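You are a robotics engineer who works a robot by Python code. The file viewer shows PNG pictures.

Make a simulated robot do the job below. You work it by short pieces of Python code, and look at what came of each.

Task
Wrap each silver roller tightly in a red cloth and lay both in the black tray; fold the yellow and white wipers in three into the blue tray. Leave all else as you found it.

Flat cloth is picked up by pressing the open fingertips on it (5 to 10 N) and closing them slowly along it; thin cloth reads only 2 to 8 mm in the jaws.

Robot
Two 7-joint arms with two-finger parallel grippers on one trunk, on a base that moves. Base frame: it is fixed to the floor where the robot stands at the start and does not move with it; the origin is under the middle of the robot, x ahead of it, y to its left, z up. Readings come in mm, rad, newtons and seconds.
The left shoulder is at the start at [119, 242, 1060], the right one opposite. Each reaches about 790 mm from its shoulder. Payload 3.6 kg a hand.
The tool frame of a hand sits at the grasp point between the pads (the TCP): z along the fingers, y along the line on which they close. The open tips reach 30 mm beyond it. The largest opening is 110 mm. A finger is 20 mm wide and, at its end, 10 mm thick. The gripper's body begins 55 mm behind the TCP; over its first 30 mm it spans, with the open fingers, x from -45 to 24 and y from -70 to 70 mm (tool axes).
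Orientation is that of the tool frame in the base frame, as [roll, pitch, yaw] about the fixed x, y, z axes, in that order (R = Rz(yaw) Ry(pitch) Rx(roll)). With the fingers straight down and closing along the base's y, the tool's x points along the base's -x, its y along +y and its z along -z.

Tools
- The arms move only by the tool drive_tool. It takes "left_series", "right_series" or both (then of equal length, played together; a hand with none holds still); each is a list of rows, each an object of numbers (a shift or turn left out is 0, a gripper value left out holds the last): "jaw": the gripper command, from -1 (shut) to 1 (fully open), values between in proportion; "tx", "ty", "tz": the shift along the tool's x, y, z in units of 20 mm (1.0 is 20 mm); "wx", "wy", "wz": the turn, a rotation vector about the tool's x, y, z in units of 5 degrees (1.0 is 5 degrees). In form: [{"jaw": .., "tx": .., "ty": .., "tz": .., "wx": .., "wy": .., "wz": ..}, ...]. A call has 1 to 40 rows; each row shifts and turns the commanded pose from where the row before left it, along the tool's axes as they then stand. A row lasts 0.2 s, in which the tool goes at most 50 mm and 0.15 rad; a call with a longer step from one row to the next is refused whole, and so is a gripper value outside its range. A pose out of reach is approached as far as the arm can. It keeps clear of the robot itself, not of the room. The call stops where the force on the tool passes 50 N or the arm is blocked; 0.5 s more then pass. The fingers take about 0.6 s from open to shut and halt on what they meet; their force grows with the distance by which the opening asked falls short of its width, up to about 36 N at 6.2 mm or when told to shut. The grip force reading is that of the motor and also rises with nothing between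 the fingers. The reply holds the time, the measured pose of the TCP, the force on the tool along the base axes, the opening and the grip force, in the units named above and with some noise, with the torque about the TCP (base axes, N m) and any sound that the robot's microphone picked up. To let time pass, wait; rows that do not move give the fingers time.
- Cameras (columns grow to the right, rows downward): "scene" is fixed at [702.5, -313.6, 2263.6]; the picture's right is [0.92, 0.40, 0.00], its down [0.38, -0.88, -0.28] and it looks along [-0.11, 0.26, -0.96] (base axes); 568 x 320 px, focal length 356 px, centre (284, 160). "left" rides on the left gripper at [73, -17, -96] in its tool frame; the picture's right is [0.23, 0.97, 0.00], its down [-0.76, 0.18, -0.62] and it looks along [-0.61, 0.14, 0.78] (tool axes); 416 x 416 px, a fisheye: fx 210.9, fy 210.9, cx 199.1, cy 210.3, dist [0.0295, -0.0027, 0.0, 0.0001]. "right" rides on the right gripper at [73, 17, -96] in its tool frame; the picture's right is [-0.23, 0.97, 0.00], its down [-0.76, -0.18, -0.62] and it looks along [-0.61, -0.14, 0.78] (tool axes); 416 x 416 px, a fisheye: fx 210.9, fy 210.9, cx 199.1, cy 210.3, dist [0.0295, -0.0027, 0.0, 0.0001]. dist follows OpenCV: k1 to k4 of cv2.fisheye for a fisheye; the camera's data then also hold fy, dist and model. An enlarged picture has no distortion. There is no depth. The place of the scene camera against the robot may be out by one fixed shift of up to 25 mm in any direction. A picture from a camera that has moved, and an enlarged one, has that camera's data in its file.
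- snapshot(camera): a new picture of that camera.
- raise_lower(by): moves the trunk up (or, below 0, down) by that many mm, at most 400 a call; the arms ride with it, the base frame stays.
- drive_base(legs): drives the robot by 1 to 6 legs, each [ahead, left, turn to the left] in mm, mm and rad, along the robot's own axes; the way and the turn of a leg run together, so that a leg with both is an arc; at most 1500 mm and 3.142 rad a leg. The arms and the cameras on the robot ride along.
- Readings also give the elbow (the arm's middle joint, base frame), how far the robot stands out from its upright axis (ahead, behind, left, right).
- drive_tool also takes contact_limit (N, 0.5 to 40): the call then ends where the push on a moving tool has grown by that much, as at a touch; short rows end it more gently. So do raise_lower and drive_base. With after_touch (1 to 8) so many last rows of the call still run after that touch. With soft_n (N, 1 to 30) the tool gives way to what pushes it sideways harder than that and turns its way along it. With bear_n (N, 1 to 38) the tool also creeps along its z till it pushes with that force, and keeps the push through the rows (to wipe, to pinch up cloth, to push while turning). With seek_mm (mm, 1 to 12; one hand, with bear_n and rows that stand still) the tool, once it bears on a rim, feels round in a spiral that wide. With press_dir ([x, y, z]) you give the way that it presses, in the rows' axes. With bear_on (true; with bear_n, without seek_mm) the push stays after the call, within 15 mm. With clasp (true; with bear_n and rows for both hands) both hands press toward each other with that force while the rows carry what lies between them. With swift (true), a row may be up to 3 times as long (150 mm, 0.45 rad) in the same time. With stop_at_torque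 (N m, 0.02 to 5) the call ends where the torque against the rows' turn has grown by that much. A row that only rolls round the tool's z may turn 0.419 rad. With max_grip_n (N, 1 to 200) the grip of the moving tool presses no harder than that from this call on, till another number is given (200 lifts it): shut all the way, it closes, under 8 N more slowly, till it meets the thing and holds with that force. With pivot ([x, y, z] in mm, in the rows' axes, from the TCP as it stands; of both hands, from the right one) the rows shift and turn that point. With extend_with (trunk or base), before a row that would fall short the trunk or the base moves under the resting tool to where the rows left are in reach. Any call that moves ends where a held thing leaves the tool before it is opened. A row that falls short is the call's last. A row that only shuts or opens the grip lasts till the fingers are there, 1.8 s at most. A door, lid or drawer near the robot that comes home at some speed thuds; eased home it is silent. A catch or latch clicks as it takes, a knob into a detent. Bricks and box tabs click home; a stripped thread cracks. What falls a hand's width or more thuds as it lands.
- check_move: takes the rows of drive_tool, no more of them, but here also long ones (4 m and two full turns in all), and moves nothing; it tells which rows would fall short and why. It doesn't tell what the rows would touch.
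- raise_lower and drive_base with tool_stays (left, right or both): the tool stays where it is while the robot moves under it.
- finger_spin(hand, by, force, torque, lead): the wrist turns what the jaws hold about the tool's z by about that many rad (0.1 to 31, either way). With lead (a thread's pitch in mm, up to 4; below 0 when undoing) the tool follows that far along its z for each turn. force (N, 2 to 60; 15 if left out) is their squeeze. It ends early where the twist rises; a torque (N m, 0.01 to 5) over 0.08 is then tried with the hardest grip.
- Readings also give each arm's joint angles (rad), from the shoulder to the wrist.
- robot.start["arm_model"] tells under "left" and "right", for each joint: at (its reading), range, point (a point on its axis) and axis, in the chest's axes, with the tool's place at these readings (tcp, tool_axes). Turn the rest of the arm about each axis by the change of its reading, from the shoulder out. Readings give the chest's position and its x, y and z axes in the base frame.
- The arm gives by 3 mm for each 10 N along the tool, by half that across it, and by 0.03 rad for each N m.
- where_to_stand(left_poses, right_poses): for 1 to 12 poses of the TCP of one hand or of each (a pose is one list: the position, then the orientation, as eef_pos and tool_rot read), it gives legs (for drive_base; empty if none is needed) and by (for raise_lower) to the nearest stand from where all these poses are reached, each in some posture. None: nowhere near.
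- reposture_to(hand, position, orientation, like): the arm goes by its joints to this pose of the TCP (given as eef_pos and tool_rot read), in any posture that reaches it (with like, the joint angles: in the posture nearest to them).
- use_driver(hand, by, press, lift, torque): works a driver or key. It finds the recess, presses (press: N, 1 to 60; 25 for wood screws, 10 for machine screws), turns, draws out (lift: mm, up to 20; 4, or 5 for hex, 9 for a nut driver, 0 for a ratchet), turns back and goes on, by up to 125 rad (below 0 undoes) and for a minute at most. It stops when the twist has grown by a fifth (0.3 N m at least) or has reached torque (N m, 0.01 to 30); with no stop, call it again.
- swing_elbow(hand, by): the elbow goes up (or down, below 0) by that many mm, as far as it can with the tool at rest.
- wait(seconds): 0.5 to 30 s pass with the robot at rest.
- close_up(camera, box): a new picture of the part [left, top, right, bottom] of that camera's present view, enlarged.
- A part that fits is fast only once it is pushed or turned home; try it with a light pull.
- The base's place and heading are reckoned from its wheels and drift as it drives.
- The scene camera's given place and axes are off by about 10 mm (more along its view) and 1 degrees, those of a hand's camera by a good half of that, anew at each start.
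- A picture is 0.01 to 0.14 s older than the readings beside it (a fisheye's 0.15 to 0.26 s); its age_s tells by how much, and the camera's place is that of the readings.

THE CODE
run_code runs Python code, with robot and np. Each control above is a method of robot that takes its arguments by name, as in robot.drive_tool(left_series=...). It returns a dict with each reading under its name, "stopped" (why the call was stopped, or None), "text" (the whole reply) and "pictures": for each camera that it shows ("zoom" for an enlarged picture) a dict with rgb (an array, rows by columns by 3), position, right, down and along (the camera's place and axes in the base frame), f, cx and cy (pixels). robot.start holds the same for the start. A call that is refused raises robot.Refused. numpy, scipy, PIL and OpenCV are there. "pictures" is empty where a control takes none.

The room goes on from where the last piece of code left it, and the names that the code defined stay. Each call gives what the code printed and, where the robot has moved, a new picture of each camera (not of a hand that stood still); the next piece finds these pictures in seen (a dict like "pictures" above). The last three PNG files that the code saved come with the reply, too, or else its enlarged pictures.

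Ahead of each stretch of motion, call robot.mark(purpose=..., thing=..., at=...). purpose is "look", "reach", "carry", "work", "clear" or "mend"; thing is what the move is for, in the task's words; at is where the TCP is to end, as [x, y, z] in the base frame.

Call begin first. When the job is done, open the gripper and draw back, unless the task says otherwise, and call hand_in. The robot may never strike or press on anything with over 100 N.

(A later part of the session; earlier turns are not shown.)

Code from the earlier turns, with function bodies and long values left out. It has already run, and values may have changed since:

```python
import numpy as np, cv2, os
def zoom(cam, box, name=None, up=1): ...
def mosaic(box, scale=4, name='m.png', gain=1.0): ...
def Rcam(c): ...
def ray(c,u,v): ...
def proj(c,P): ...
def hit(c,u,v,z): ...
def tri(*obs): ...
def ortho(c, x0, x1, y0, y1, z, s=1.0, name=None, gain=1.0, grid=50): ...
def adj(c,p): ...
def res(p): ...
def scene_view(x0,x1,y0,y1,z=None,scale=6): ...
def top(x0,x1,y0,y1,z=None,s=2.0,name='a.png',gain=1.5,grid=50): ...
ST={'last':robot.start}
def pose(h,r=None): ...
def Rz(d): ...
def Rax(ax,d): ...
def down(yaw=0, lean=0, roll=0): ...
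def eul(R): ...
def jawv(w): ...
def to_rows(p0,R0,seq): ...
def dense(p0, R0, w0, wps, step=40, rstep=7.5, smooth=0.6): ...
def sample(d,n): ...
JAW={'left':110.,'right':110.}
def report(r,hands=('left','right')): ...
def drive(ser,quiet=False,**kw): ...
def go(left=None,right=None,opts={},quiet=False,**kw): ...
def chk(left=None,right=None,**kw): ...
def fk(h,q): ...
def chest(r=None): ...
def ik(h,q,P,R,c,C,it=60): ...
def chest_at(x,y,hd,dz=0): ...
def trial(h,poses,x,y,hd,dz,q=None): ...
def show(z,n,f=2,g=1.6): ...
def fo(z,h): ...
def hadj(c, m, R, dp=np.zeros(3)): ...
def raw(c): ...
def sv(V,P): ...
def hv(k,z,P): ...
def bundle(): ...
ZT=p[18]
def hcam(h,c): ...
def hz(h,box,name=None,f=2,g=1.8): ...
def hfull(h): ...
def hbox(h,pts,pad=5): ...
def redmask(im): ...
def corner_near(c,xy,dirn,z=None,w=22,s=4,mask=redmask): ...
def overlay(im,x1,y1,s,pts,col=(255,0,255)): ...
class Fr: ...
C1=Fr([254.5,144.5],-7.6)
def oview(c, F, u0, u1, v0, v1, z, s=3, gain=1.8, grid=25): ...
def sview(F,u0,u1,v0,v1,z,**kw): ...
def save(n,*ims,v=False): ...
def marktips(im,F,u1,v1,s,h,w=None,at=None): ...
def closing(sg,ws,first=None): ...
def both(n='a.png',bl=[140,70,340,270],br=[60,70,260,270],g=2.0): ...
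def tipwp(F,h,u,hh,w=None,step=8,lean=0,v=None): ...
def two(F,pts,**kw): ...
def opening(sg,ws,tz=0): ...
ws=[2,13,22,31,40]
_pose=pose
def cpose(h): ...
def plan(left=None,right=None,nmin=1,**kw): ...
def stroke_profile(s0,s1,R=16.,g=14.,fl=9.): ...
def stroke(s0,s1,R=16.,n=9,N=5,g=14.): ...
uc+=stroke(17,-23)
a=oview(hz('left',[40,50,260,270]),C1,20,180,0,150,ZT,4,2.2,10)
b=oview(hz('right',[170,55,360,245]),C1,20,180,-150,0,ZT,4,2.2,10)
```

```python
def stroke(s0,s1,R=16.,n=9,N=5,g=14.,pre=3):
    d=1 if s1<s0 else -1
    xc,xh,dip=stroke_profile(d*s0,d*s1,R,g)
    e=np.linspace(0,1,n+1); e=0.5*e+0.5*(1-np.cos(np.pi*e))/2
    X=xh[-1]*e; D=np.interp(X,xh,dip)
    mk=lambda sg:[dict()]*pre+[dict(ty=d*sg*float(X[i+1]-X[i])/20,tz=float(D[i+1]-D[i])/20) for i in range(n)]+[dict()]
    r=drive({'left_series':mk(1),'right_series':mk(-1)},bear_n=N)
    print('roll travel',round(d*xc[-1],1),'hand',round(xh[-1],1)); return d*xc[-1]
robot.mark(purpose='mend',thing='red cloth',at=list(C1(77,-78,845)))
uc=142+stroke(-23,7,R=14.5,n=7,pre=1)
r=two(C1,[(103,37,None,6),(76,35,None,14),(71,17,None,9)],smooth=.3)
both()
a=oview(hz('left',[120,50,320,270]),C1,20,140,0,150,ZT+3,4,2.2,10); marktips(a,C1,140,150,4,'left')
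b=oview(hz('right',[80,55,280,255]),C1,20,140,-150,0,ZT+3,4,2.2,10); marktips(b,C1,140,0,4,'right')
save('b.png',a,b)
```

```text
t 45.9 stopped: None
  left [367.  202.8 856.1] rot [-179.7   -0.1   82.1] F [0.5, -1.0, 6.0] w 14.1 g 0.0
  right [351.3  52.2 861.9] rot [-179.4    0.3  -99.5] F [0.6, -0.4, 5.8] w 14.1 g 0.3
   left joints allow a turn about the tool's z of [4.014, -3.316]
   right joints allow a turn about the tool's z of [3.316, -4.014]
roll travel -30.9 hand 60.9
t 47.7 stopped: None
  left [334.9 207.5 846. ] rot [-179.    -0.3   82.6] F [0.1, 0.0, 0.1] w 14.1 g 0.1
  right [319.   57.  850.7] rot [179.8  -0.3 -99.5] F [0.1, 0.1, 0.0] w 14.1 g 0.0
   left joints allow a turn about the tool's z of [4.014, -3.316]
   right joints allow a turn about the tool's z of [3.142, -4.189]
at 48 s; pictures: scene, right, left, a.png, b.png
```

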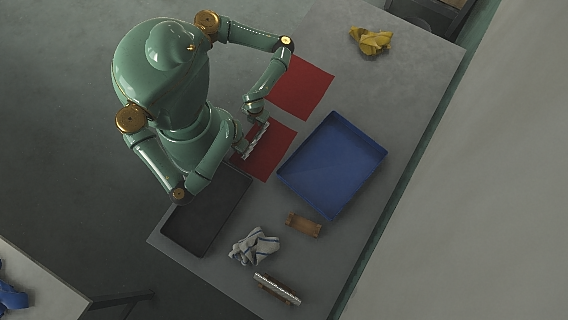

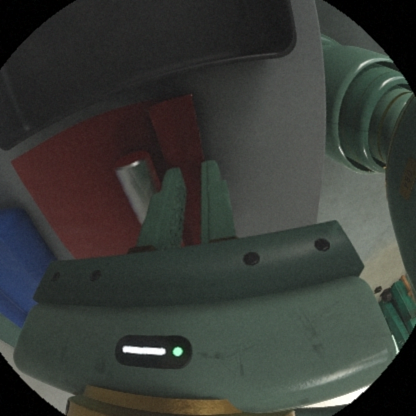

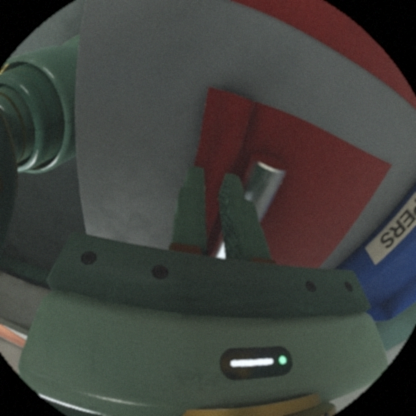

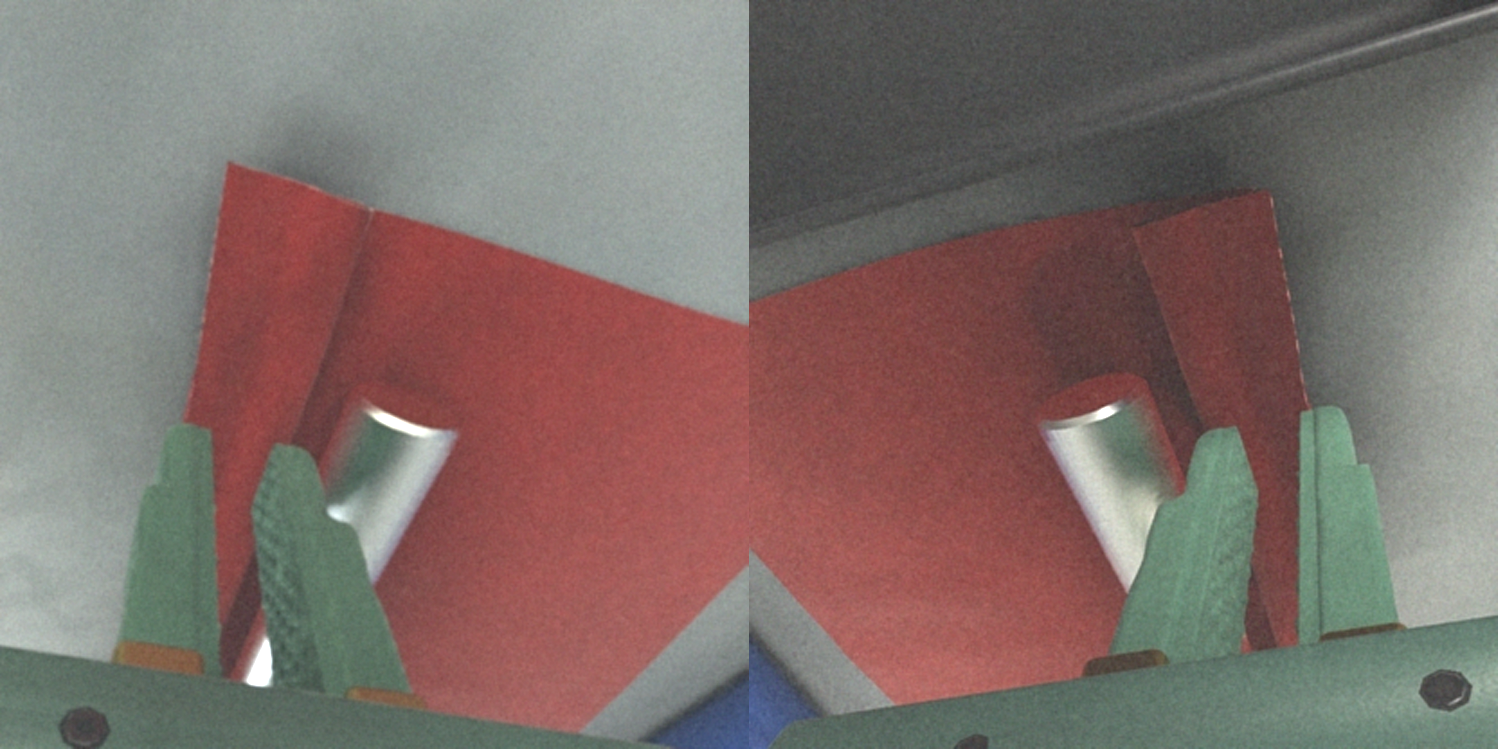

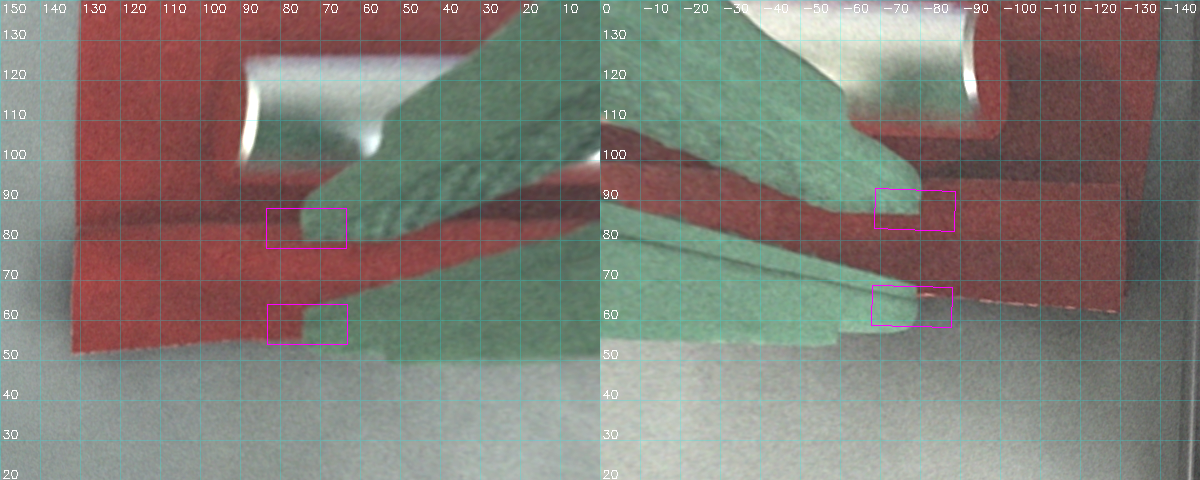

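```python
r=go(left=[tipwp(C1,'left',72,4,None,7)],right=[tipwp(C1,'right',76,4,None,7)],quiet=True)
mk=lambda sg:[dict()]*3+[dict(ty=-sg*d/20) for d in (4,8,10,10,10,10,8,4)]+[dict()]
r=drive({'left_series':mk(1),'right_series':mk(-1)},bear_n=3)
both()
save('b.png',sview(C1,-30,280,-170,170,ZT+15,s=3))
```

```text
t 51.3 stopped: None
  left [272.3 216.1 830.8] rot [-179.4    0.3   82.2] F [1.5, -0.6, 3.5] w 14.3 g 0.3
  right [261.6  66.9 834.7] rot [179.8   0.1 -99.6] F [1.5, 0.3, 4.1] w 14.1 g 0.2
   left joints allow a turn about the tool's z of [4.363, -2.443]
   right joints allow a turn about the tool's z of [2.269, -4.363]
at 51 s; pictures: scene, right, left, a.png, b.png
```

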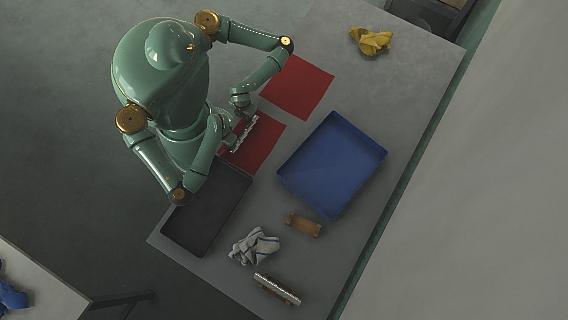

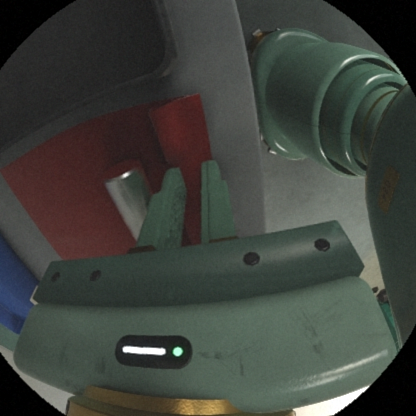

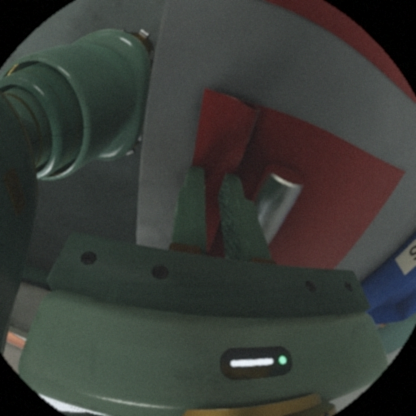

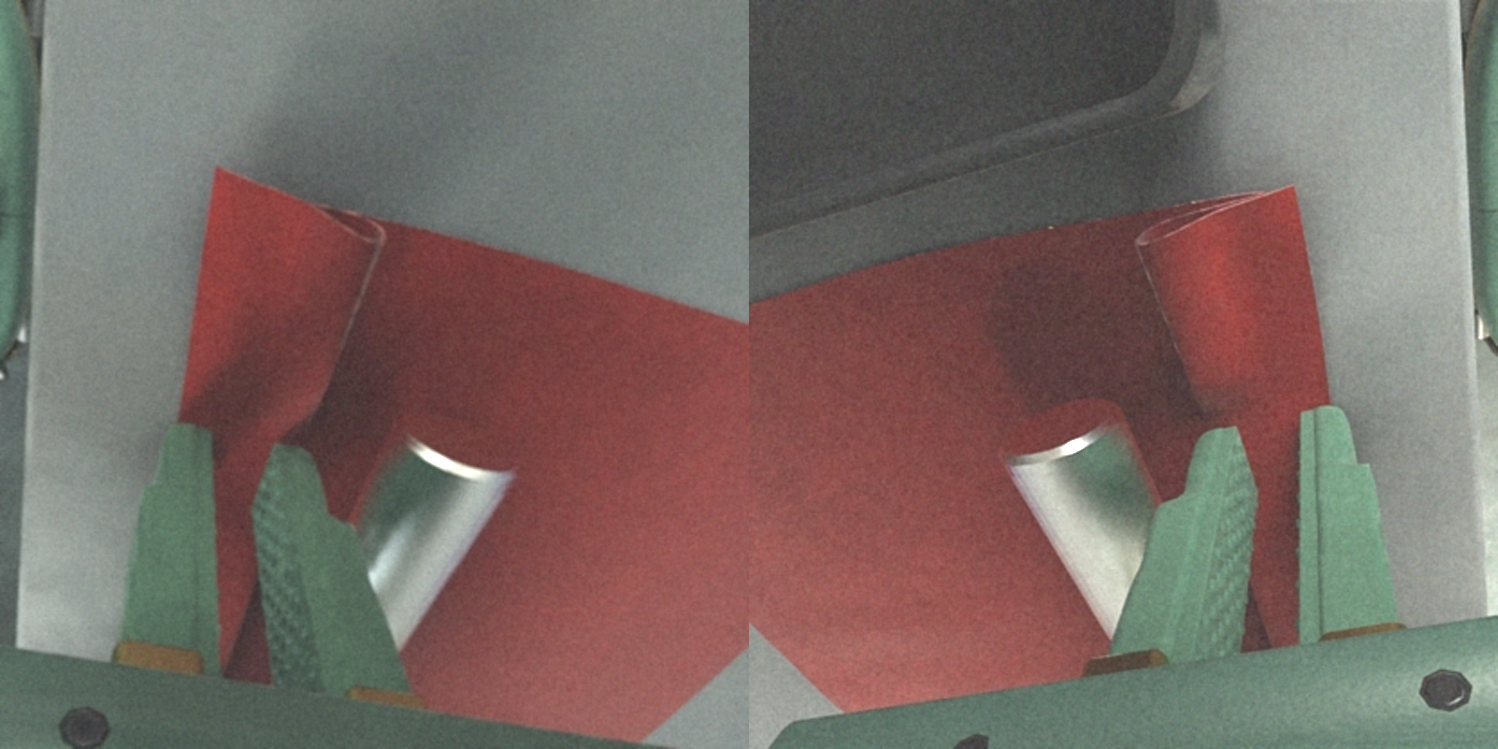

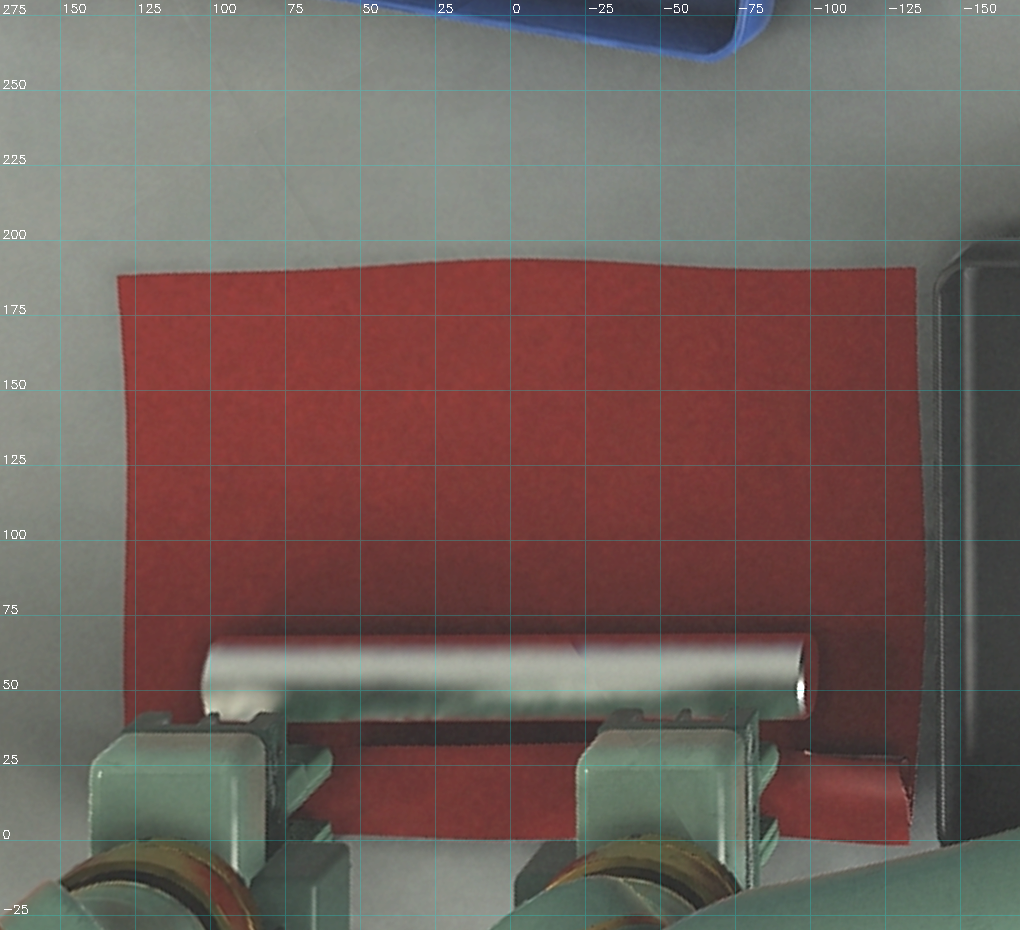

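```python
print(C1.inv(pose('left')[0]),C1.inv(pose('right')[0]))
r=go(left=[tipwp(C1,'left',8.5,12,14,6),tipwp(C1,'left',15,12,30,3)],right=[tipwp(C1,'right',12.5,12,14,6),tipwp(C1,'right',18,12,30,3)],smooth=.2)
both()
a=oview(hz('left',[120,50,320,270]),C1,-30,90,0,150,ZT+4,5,2.2,10); marktips(a,C1,90,150,5,'left')
b=oview(hz('right',[80,55,280,255]),C1,-30,90,-150,0,ZT+4,5,2.2,10); marktips(b,C1,90,0,5,'right')
save('b.png',a,b)
```

```text
[  8.17  73.33 830.8 ] [ 17.3  -75.98 834.7 ]
t 52.7 stopped: None
  left [280.2 214.4 841.7] rot [-178.9   -0.1   82.5] F [-0.4, 0.1, 0.6] w 29.6 g 0.0
  right [266.6  64.3 846.2] rot [-180.     0.   -99.5] F [-0.6, -0.2, 0.1] w 30.0 g 0.1
   left joints allow a turn about the tool's z of [4.363, -3.316]
   right joints allow a turn about the tool's z of [2.269, -4.363]
at 53 s; pictures: scene, right, left, a.png, b.png
```

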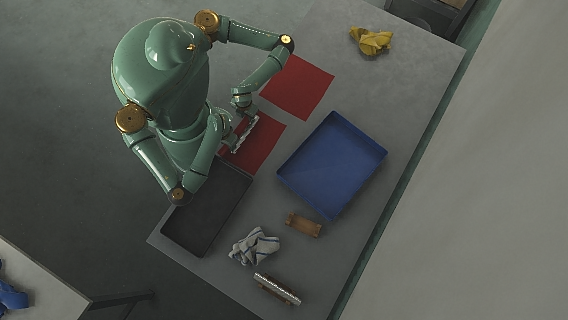

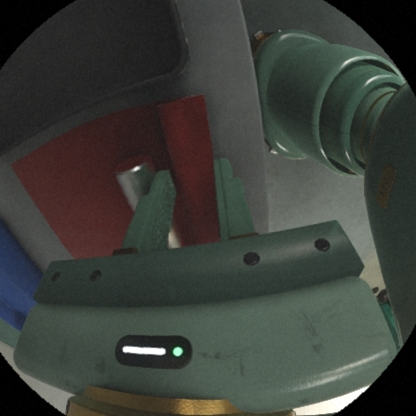

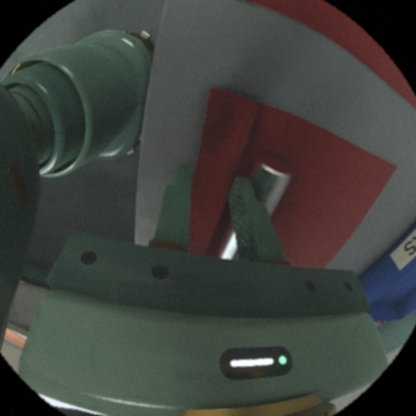

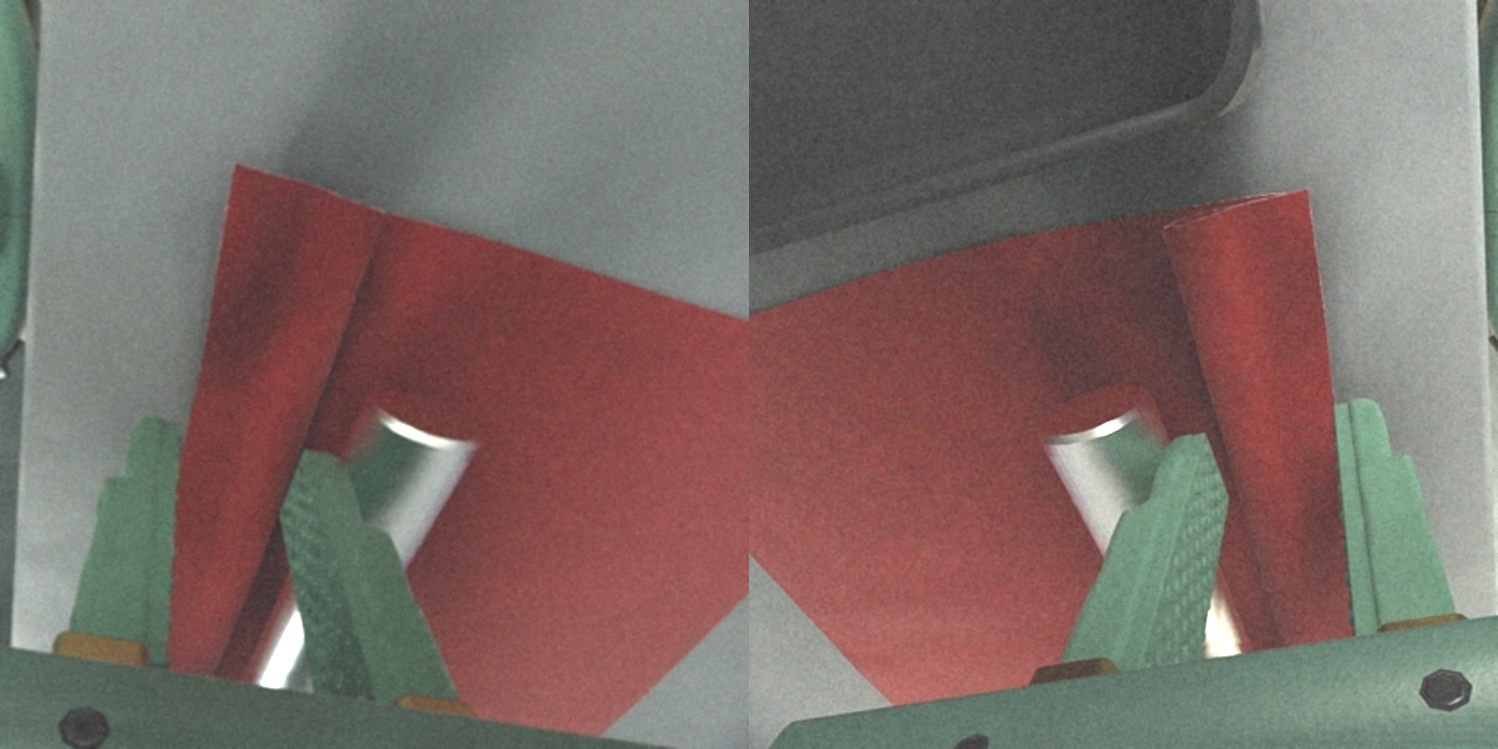

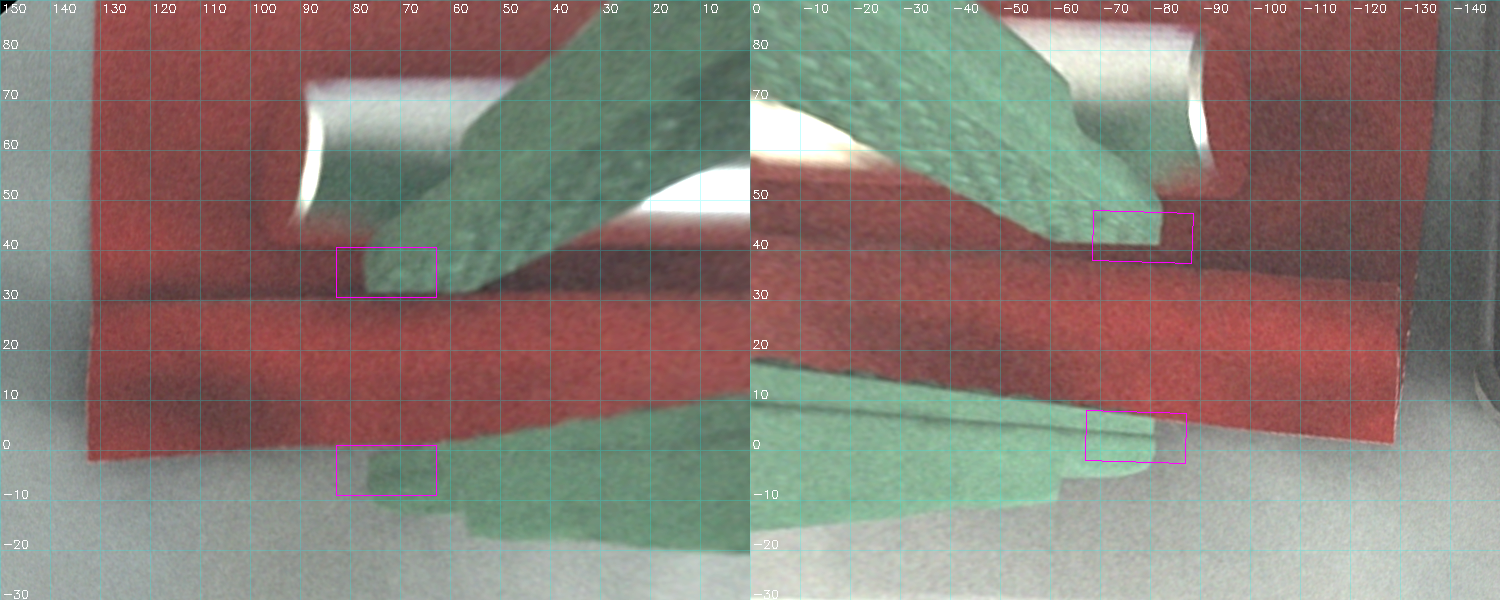

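```python
r=go(left=[tipwp(C1,'left',19,3.5,None,5,-3)],right=[tipwp(C1,'right',20.5,3.5,None,5,-3)],quiet=True)
ws=[30,25,20,16,12]
r=drive({'left_series':[dict(),dict()]+closing(-1,ws),'right_series':[dict(),dict()]+closing(1,ws)},bear_n=4)
both()
save('b.png',sview(C1,-40,140,-170,170,ZT+15,s=4))
```

```text
t 56.1 stopped: None
  left [269.1 216.2 831. ] rot [177.5   0.1  82.3] F [1.3, -0.9, 3.8] w 6.1 g 15.6
  right [255.5  66.2 834.7] rot [-176.8    0.1  -99.6] F [1.2, 0.0, 3.9] w 2.9 g 4.5
   left_mean force [1.27, -0.77, 4.27]
   right_mean force [1.33, 0.13, 4.38]
   left joints allow a turn about the tool's z of [4.363, -2.269]
   right joints allow a turn about the tool's z of [2.269, -4.363]
at 56 s; pictures: scene, right, left, a.png, b.png
```

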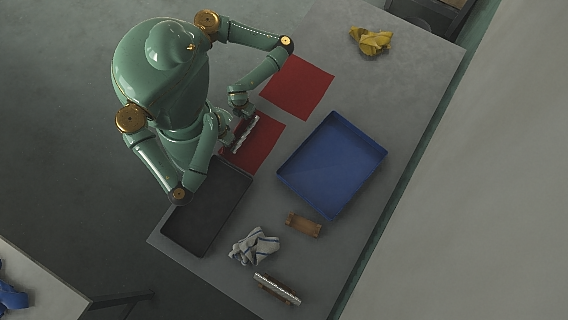

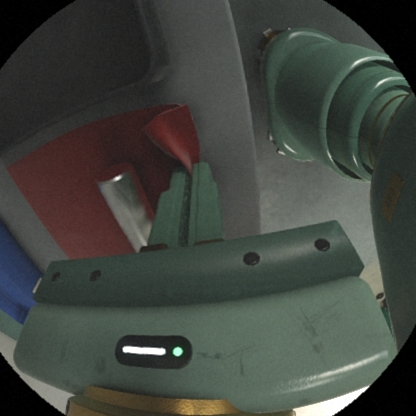

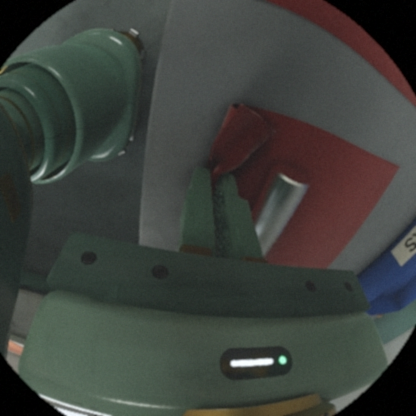

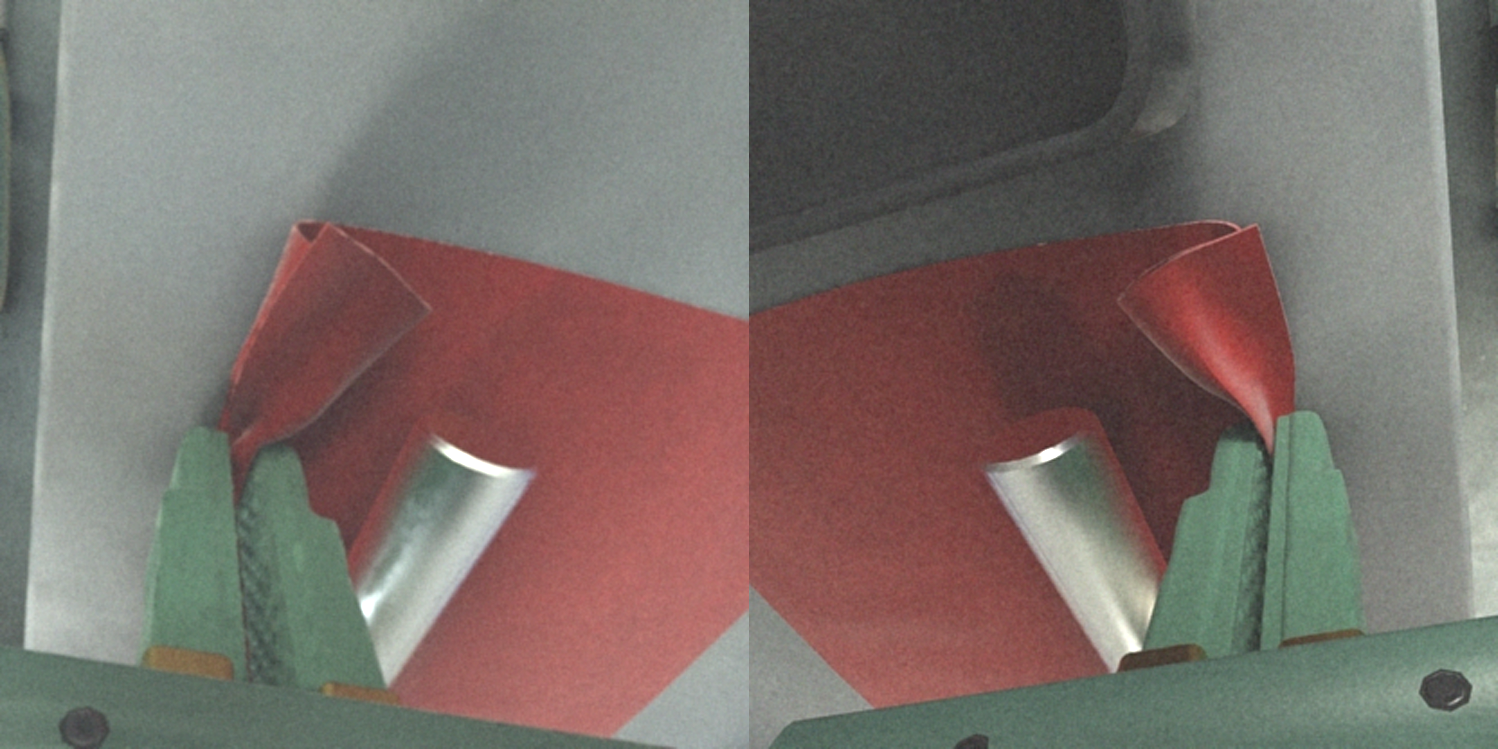

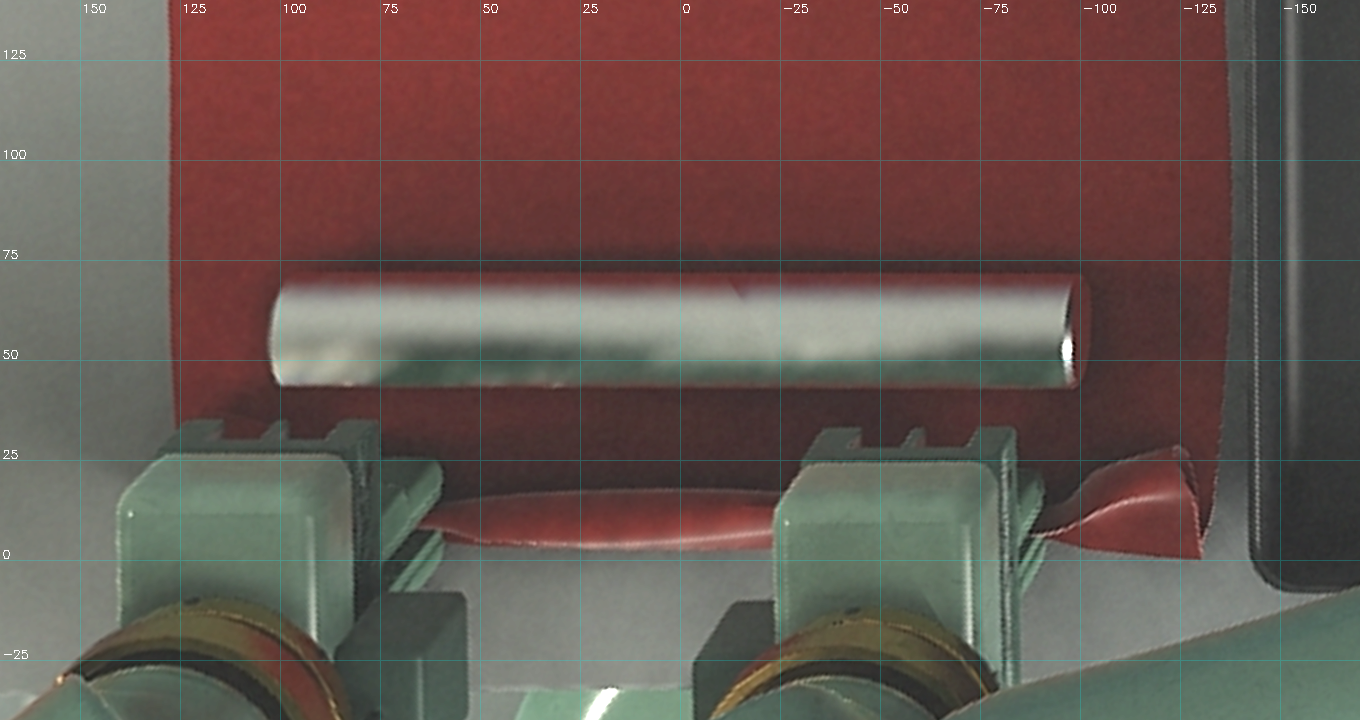

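```python
robot.mark(purpose='work',thing='red cloth',at=list(C1(72,-78,866)))
r=two(C1,[(8,12,None,8,-3),(14,24,None,8,-2),(27,36),(43,40),(56,38),(68,34.5,None,6)],smooth=.4)
both()
save('b.png',sview(C1,-10,200,-170,170,ZT+15,s=4))
```

```text
t 58.9 stopped: None
  left [332.2 207.3 863.4] rot [-179.    -0.2   82.4] F [0.1, -0.5, 0.2] w 2.1 g 36.0
  right [316.7  57.1 867.7] rot [179.7  -0.1 -99.6] F [-0.1, 0.2, -0.2] w 2.7 g 3.5
   left joints allow a turn about the tool's z of [4.189, -3.316]
   right joints allow a turn about the tool's z of [3.142, -4.189]
at 59 s; pictures: scene, right, left, a.png, b.png
```

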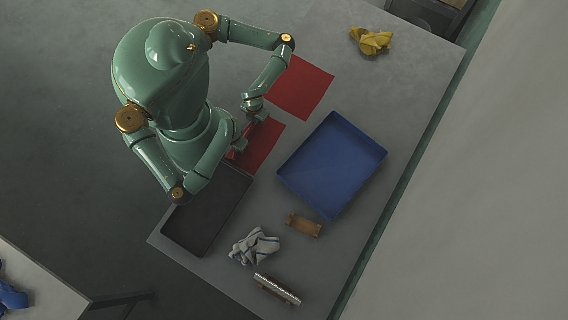

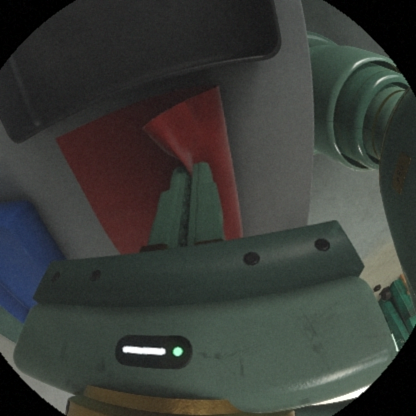

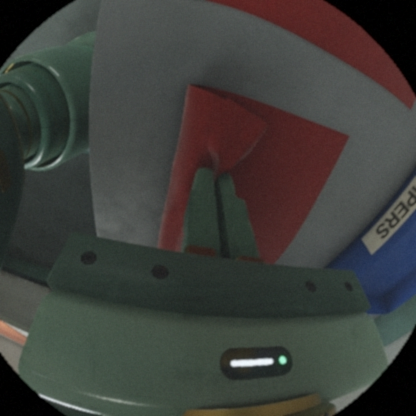

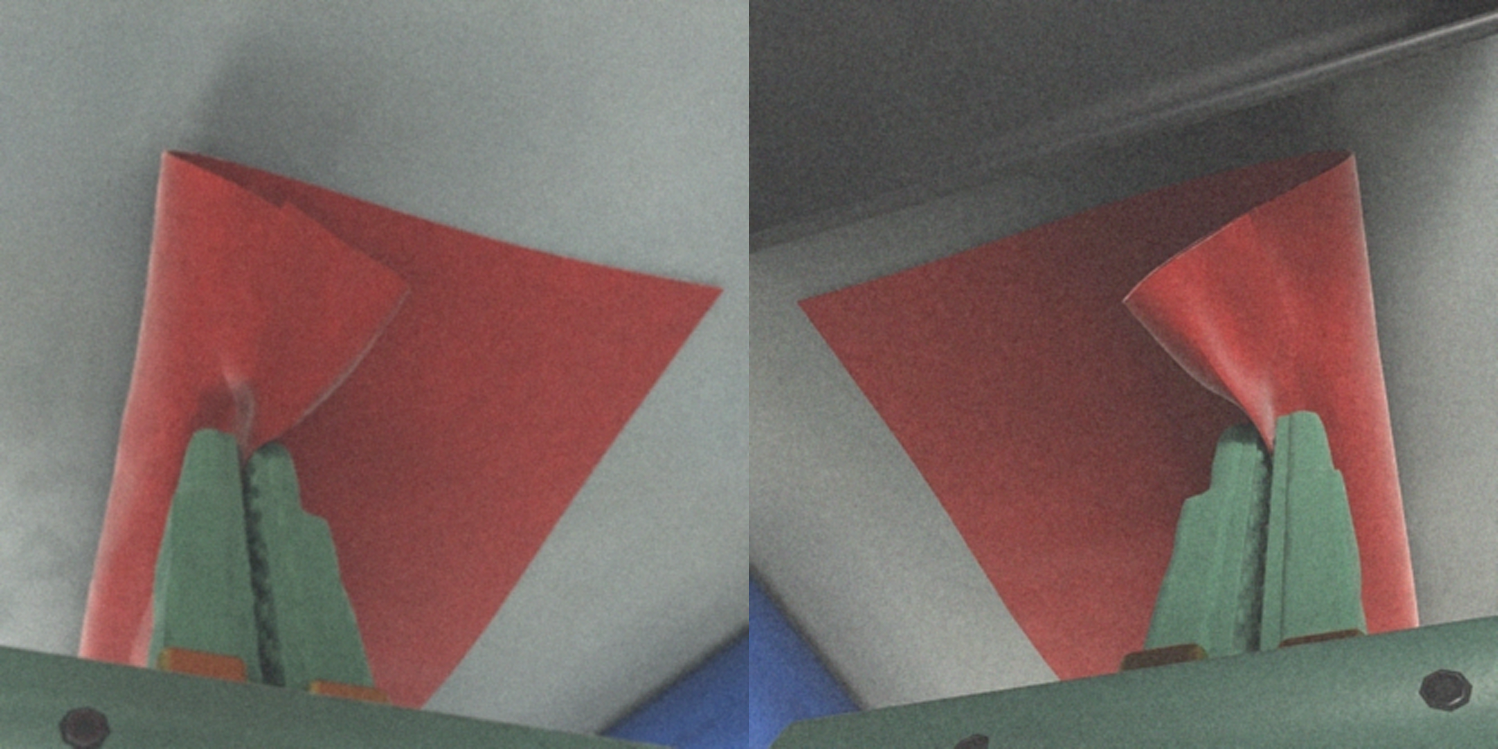

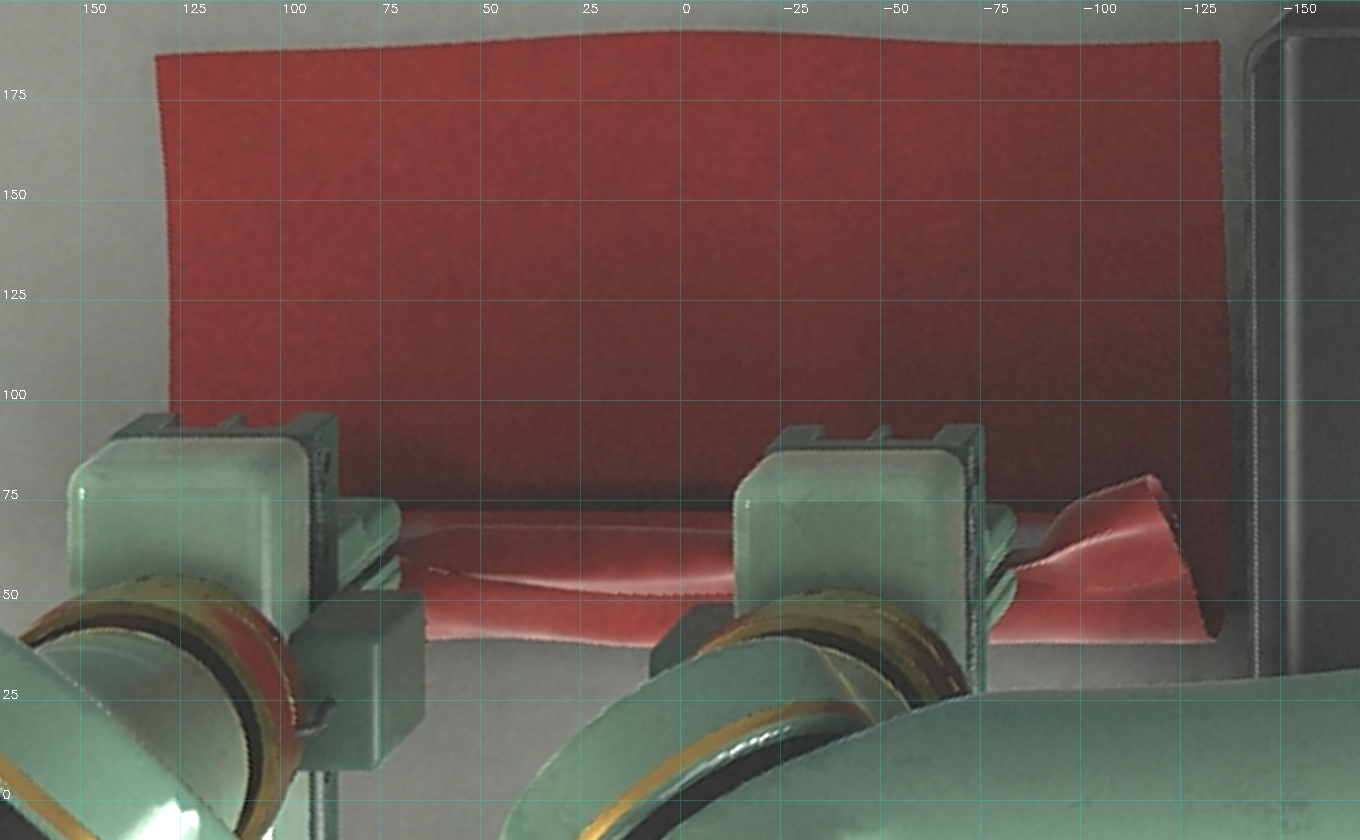

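```python
r=two(C1,[(80,33.5,None,5)])
both()
save('b.png',sview(C1,-10,200,-170,170,ZT+15,s=4))
```

```text
t 60.1 stopped: None
  left [343.3 206.8 863.1] rot [-179.1    0.2   82.5] F [0.2, -0.2, 0.0] w 2.1 g 36.2
  right [328.7  56.4 866.1] rot [-179.9    0.1  -99.6] F [-0.2, 0.2, -0.2] w 2.7 g 4.2
   left joints allow a turn about the tool's z of [4.014, -3.316]
   right joints allow a turn about the tool's z of [3.142, -4.189]
at 60 s; pictures: scene, right, left, a.png, b.png
```

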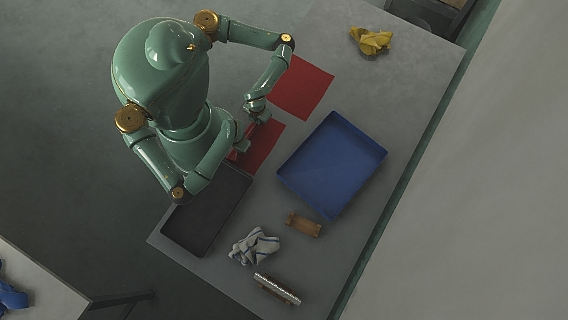

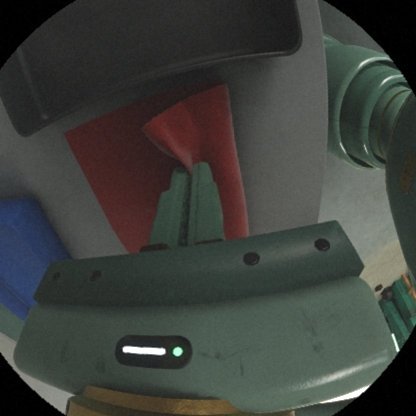

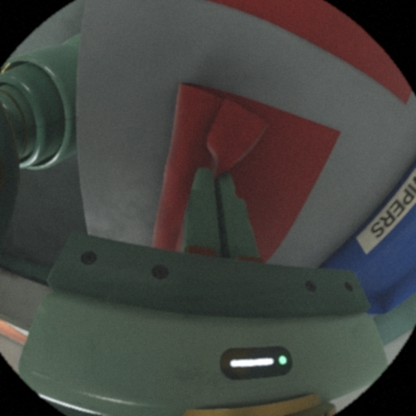

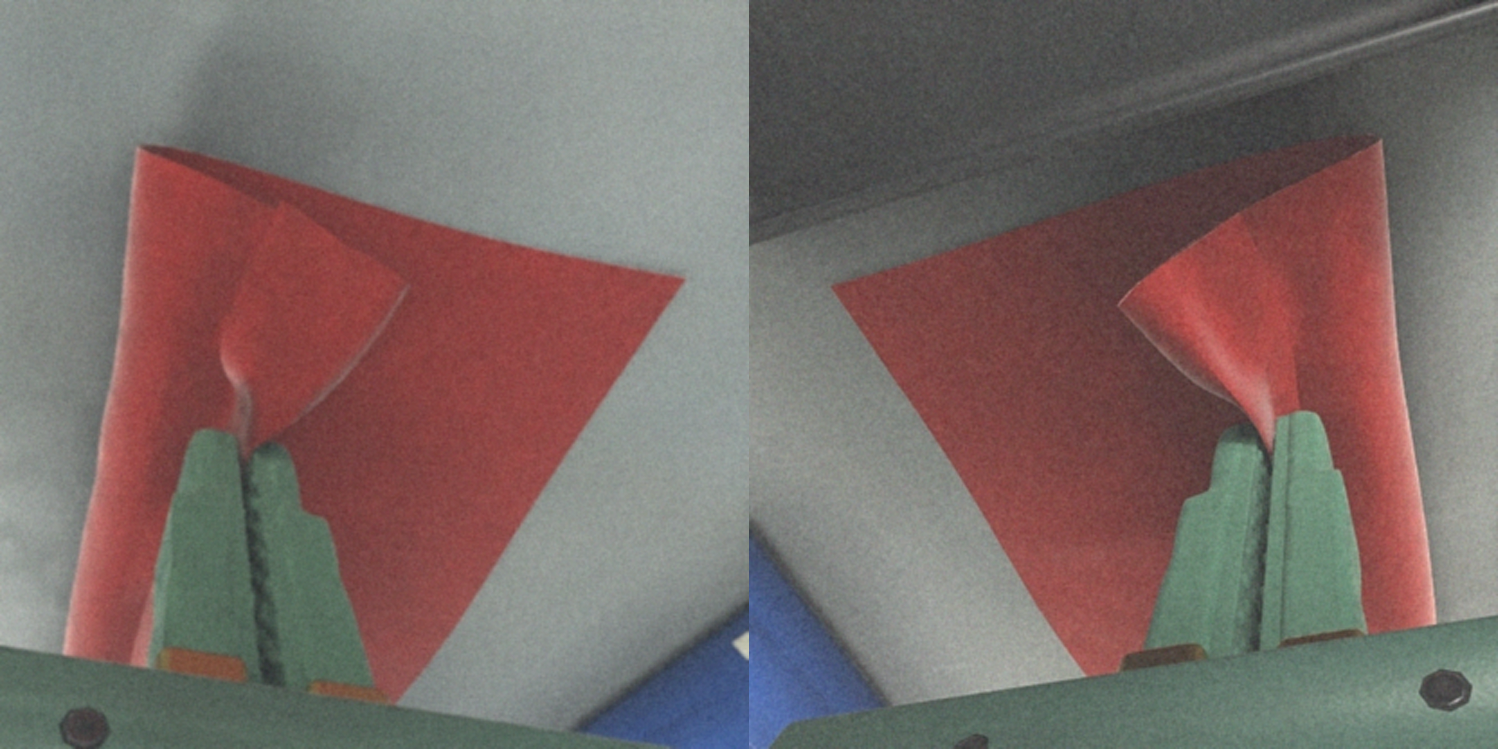

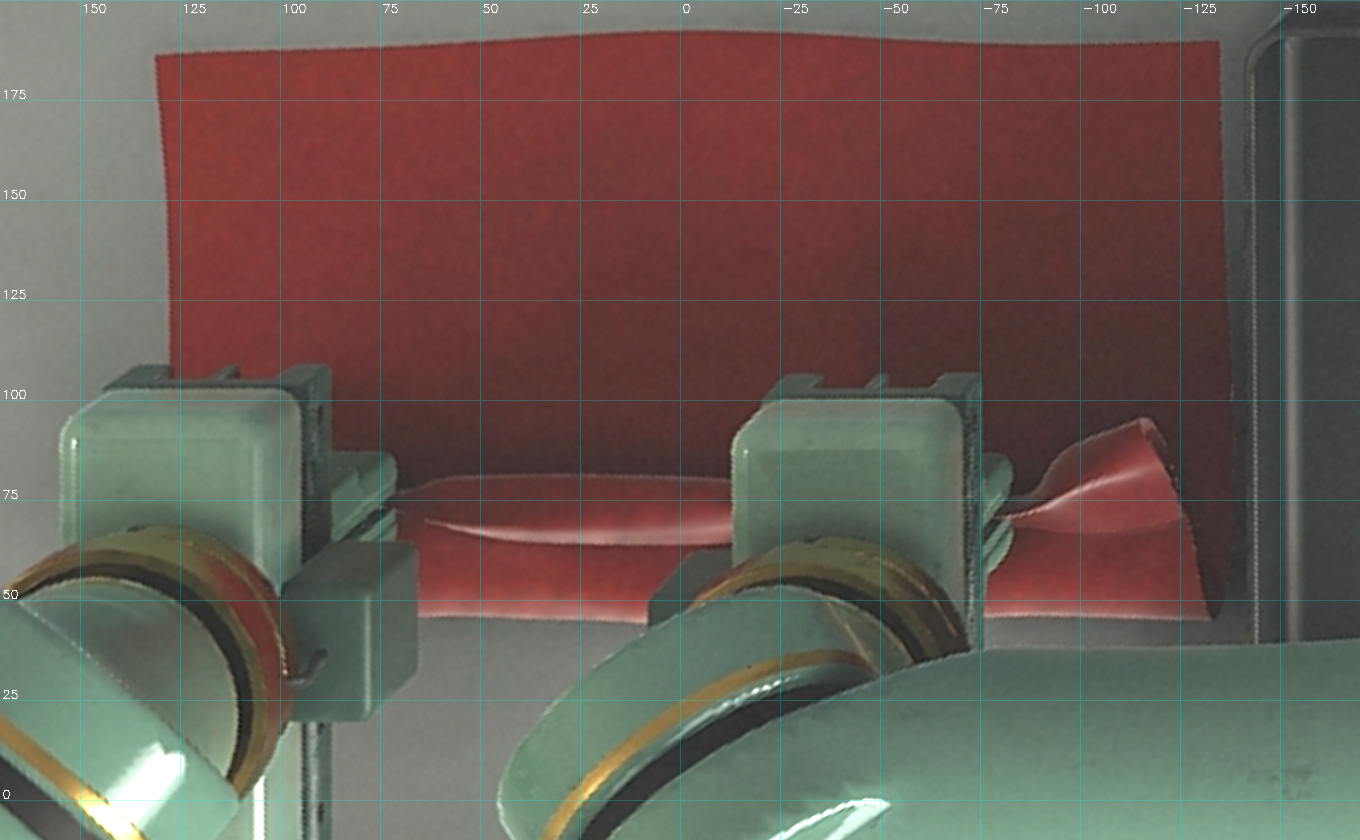

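```python
ws=[2.5,13,22,31,40]
r=drive({'left_series':[dict(tz=.12),dict(),dict(),dict()]+opening(1,ws),'right_series':[dict(tz=.12),dict(),dict(),dict()]+opening(-1,ws)},bear_n=2)
both()
save('b.png',sview(C1,-10,200,-170,170,ZT+15,s=4))
```

```text
t 62.2 stopped: None
  left [362.1 204.3 857.2] rot [-178.9    0.1   82.5] F [0.1, -0.1, -0.1] w 39.7 g 0.2
  right [347.   53.  860.9] rot [-179.7    0.4  -99.5] F [-0.1, 0.0, -0.1] w 40.3 g 0.0
   left joints allow a turn about the tool's z of [4.014, -3.316]
   right joints allow a turn about the tool's z of [3.316, -4.014]
at 62 s; pictures: scene, right, left, a.png, b.png
```

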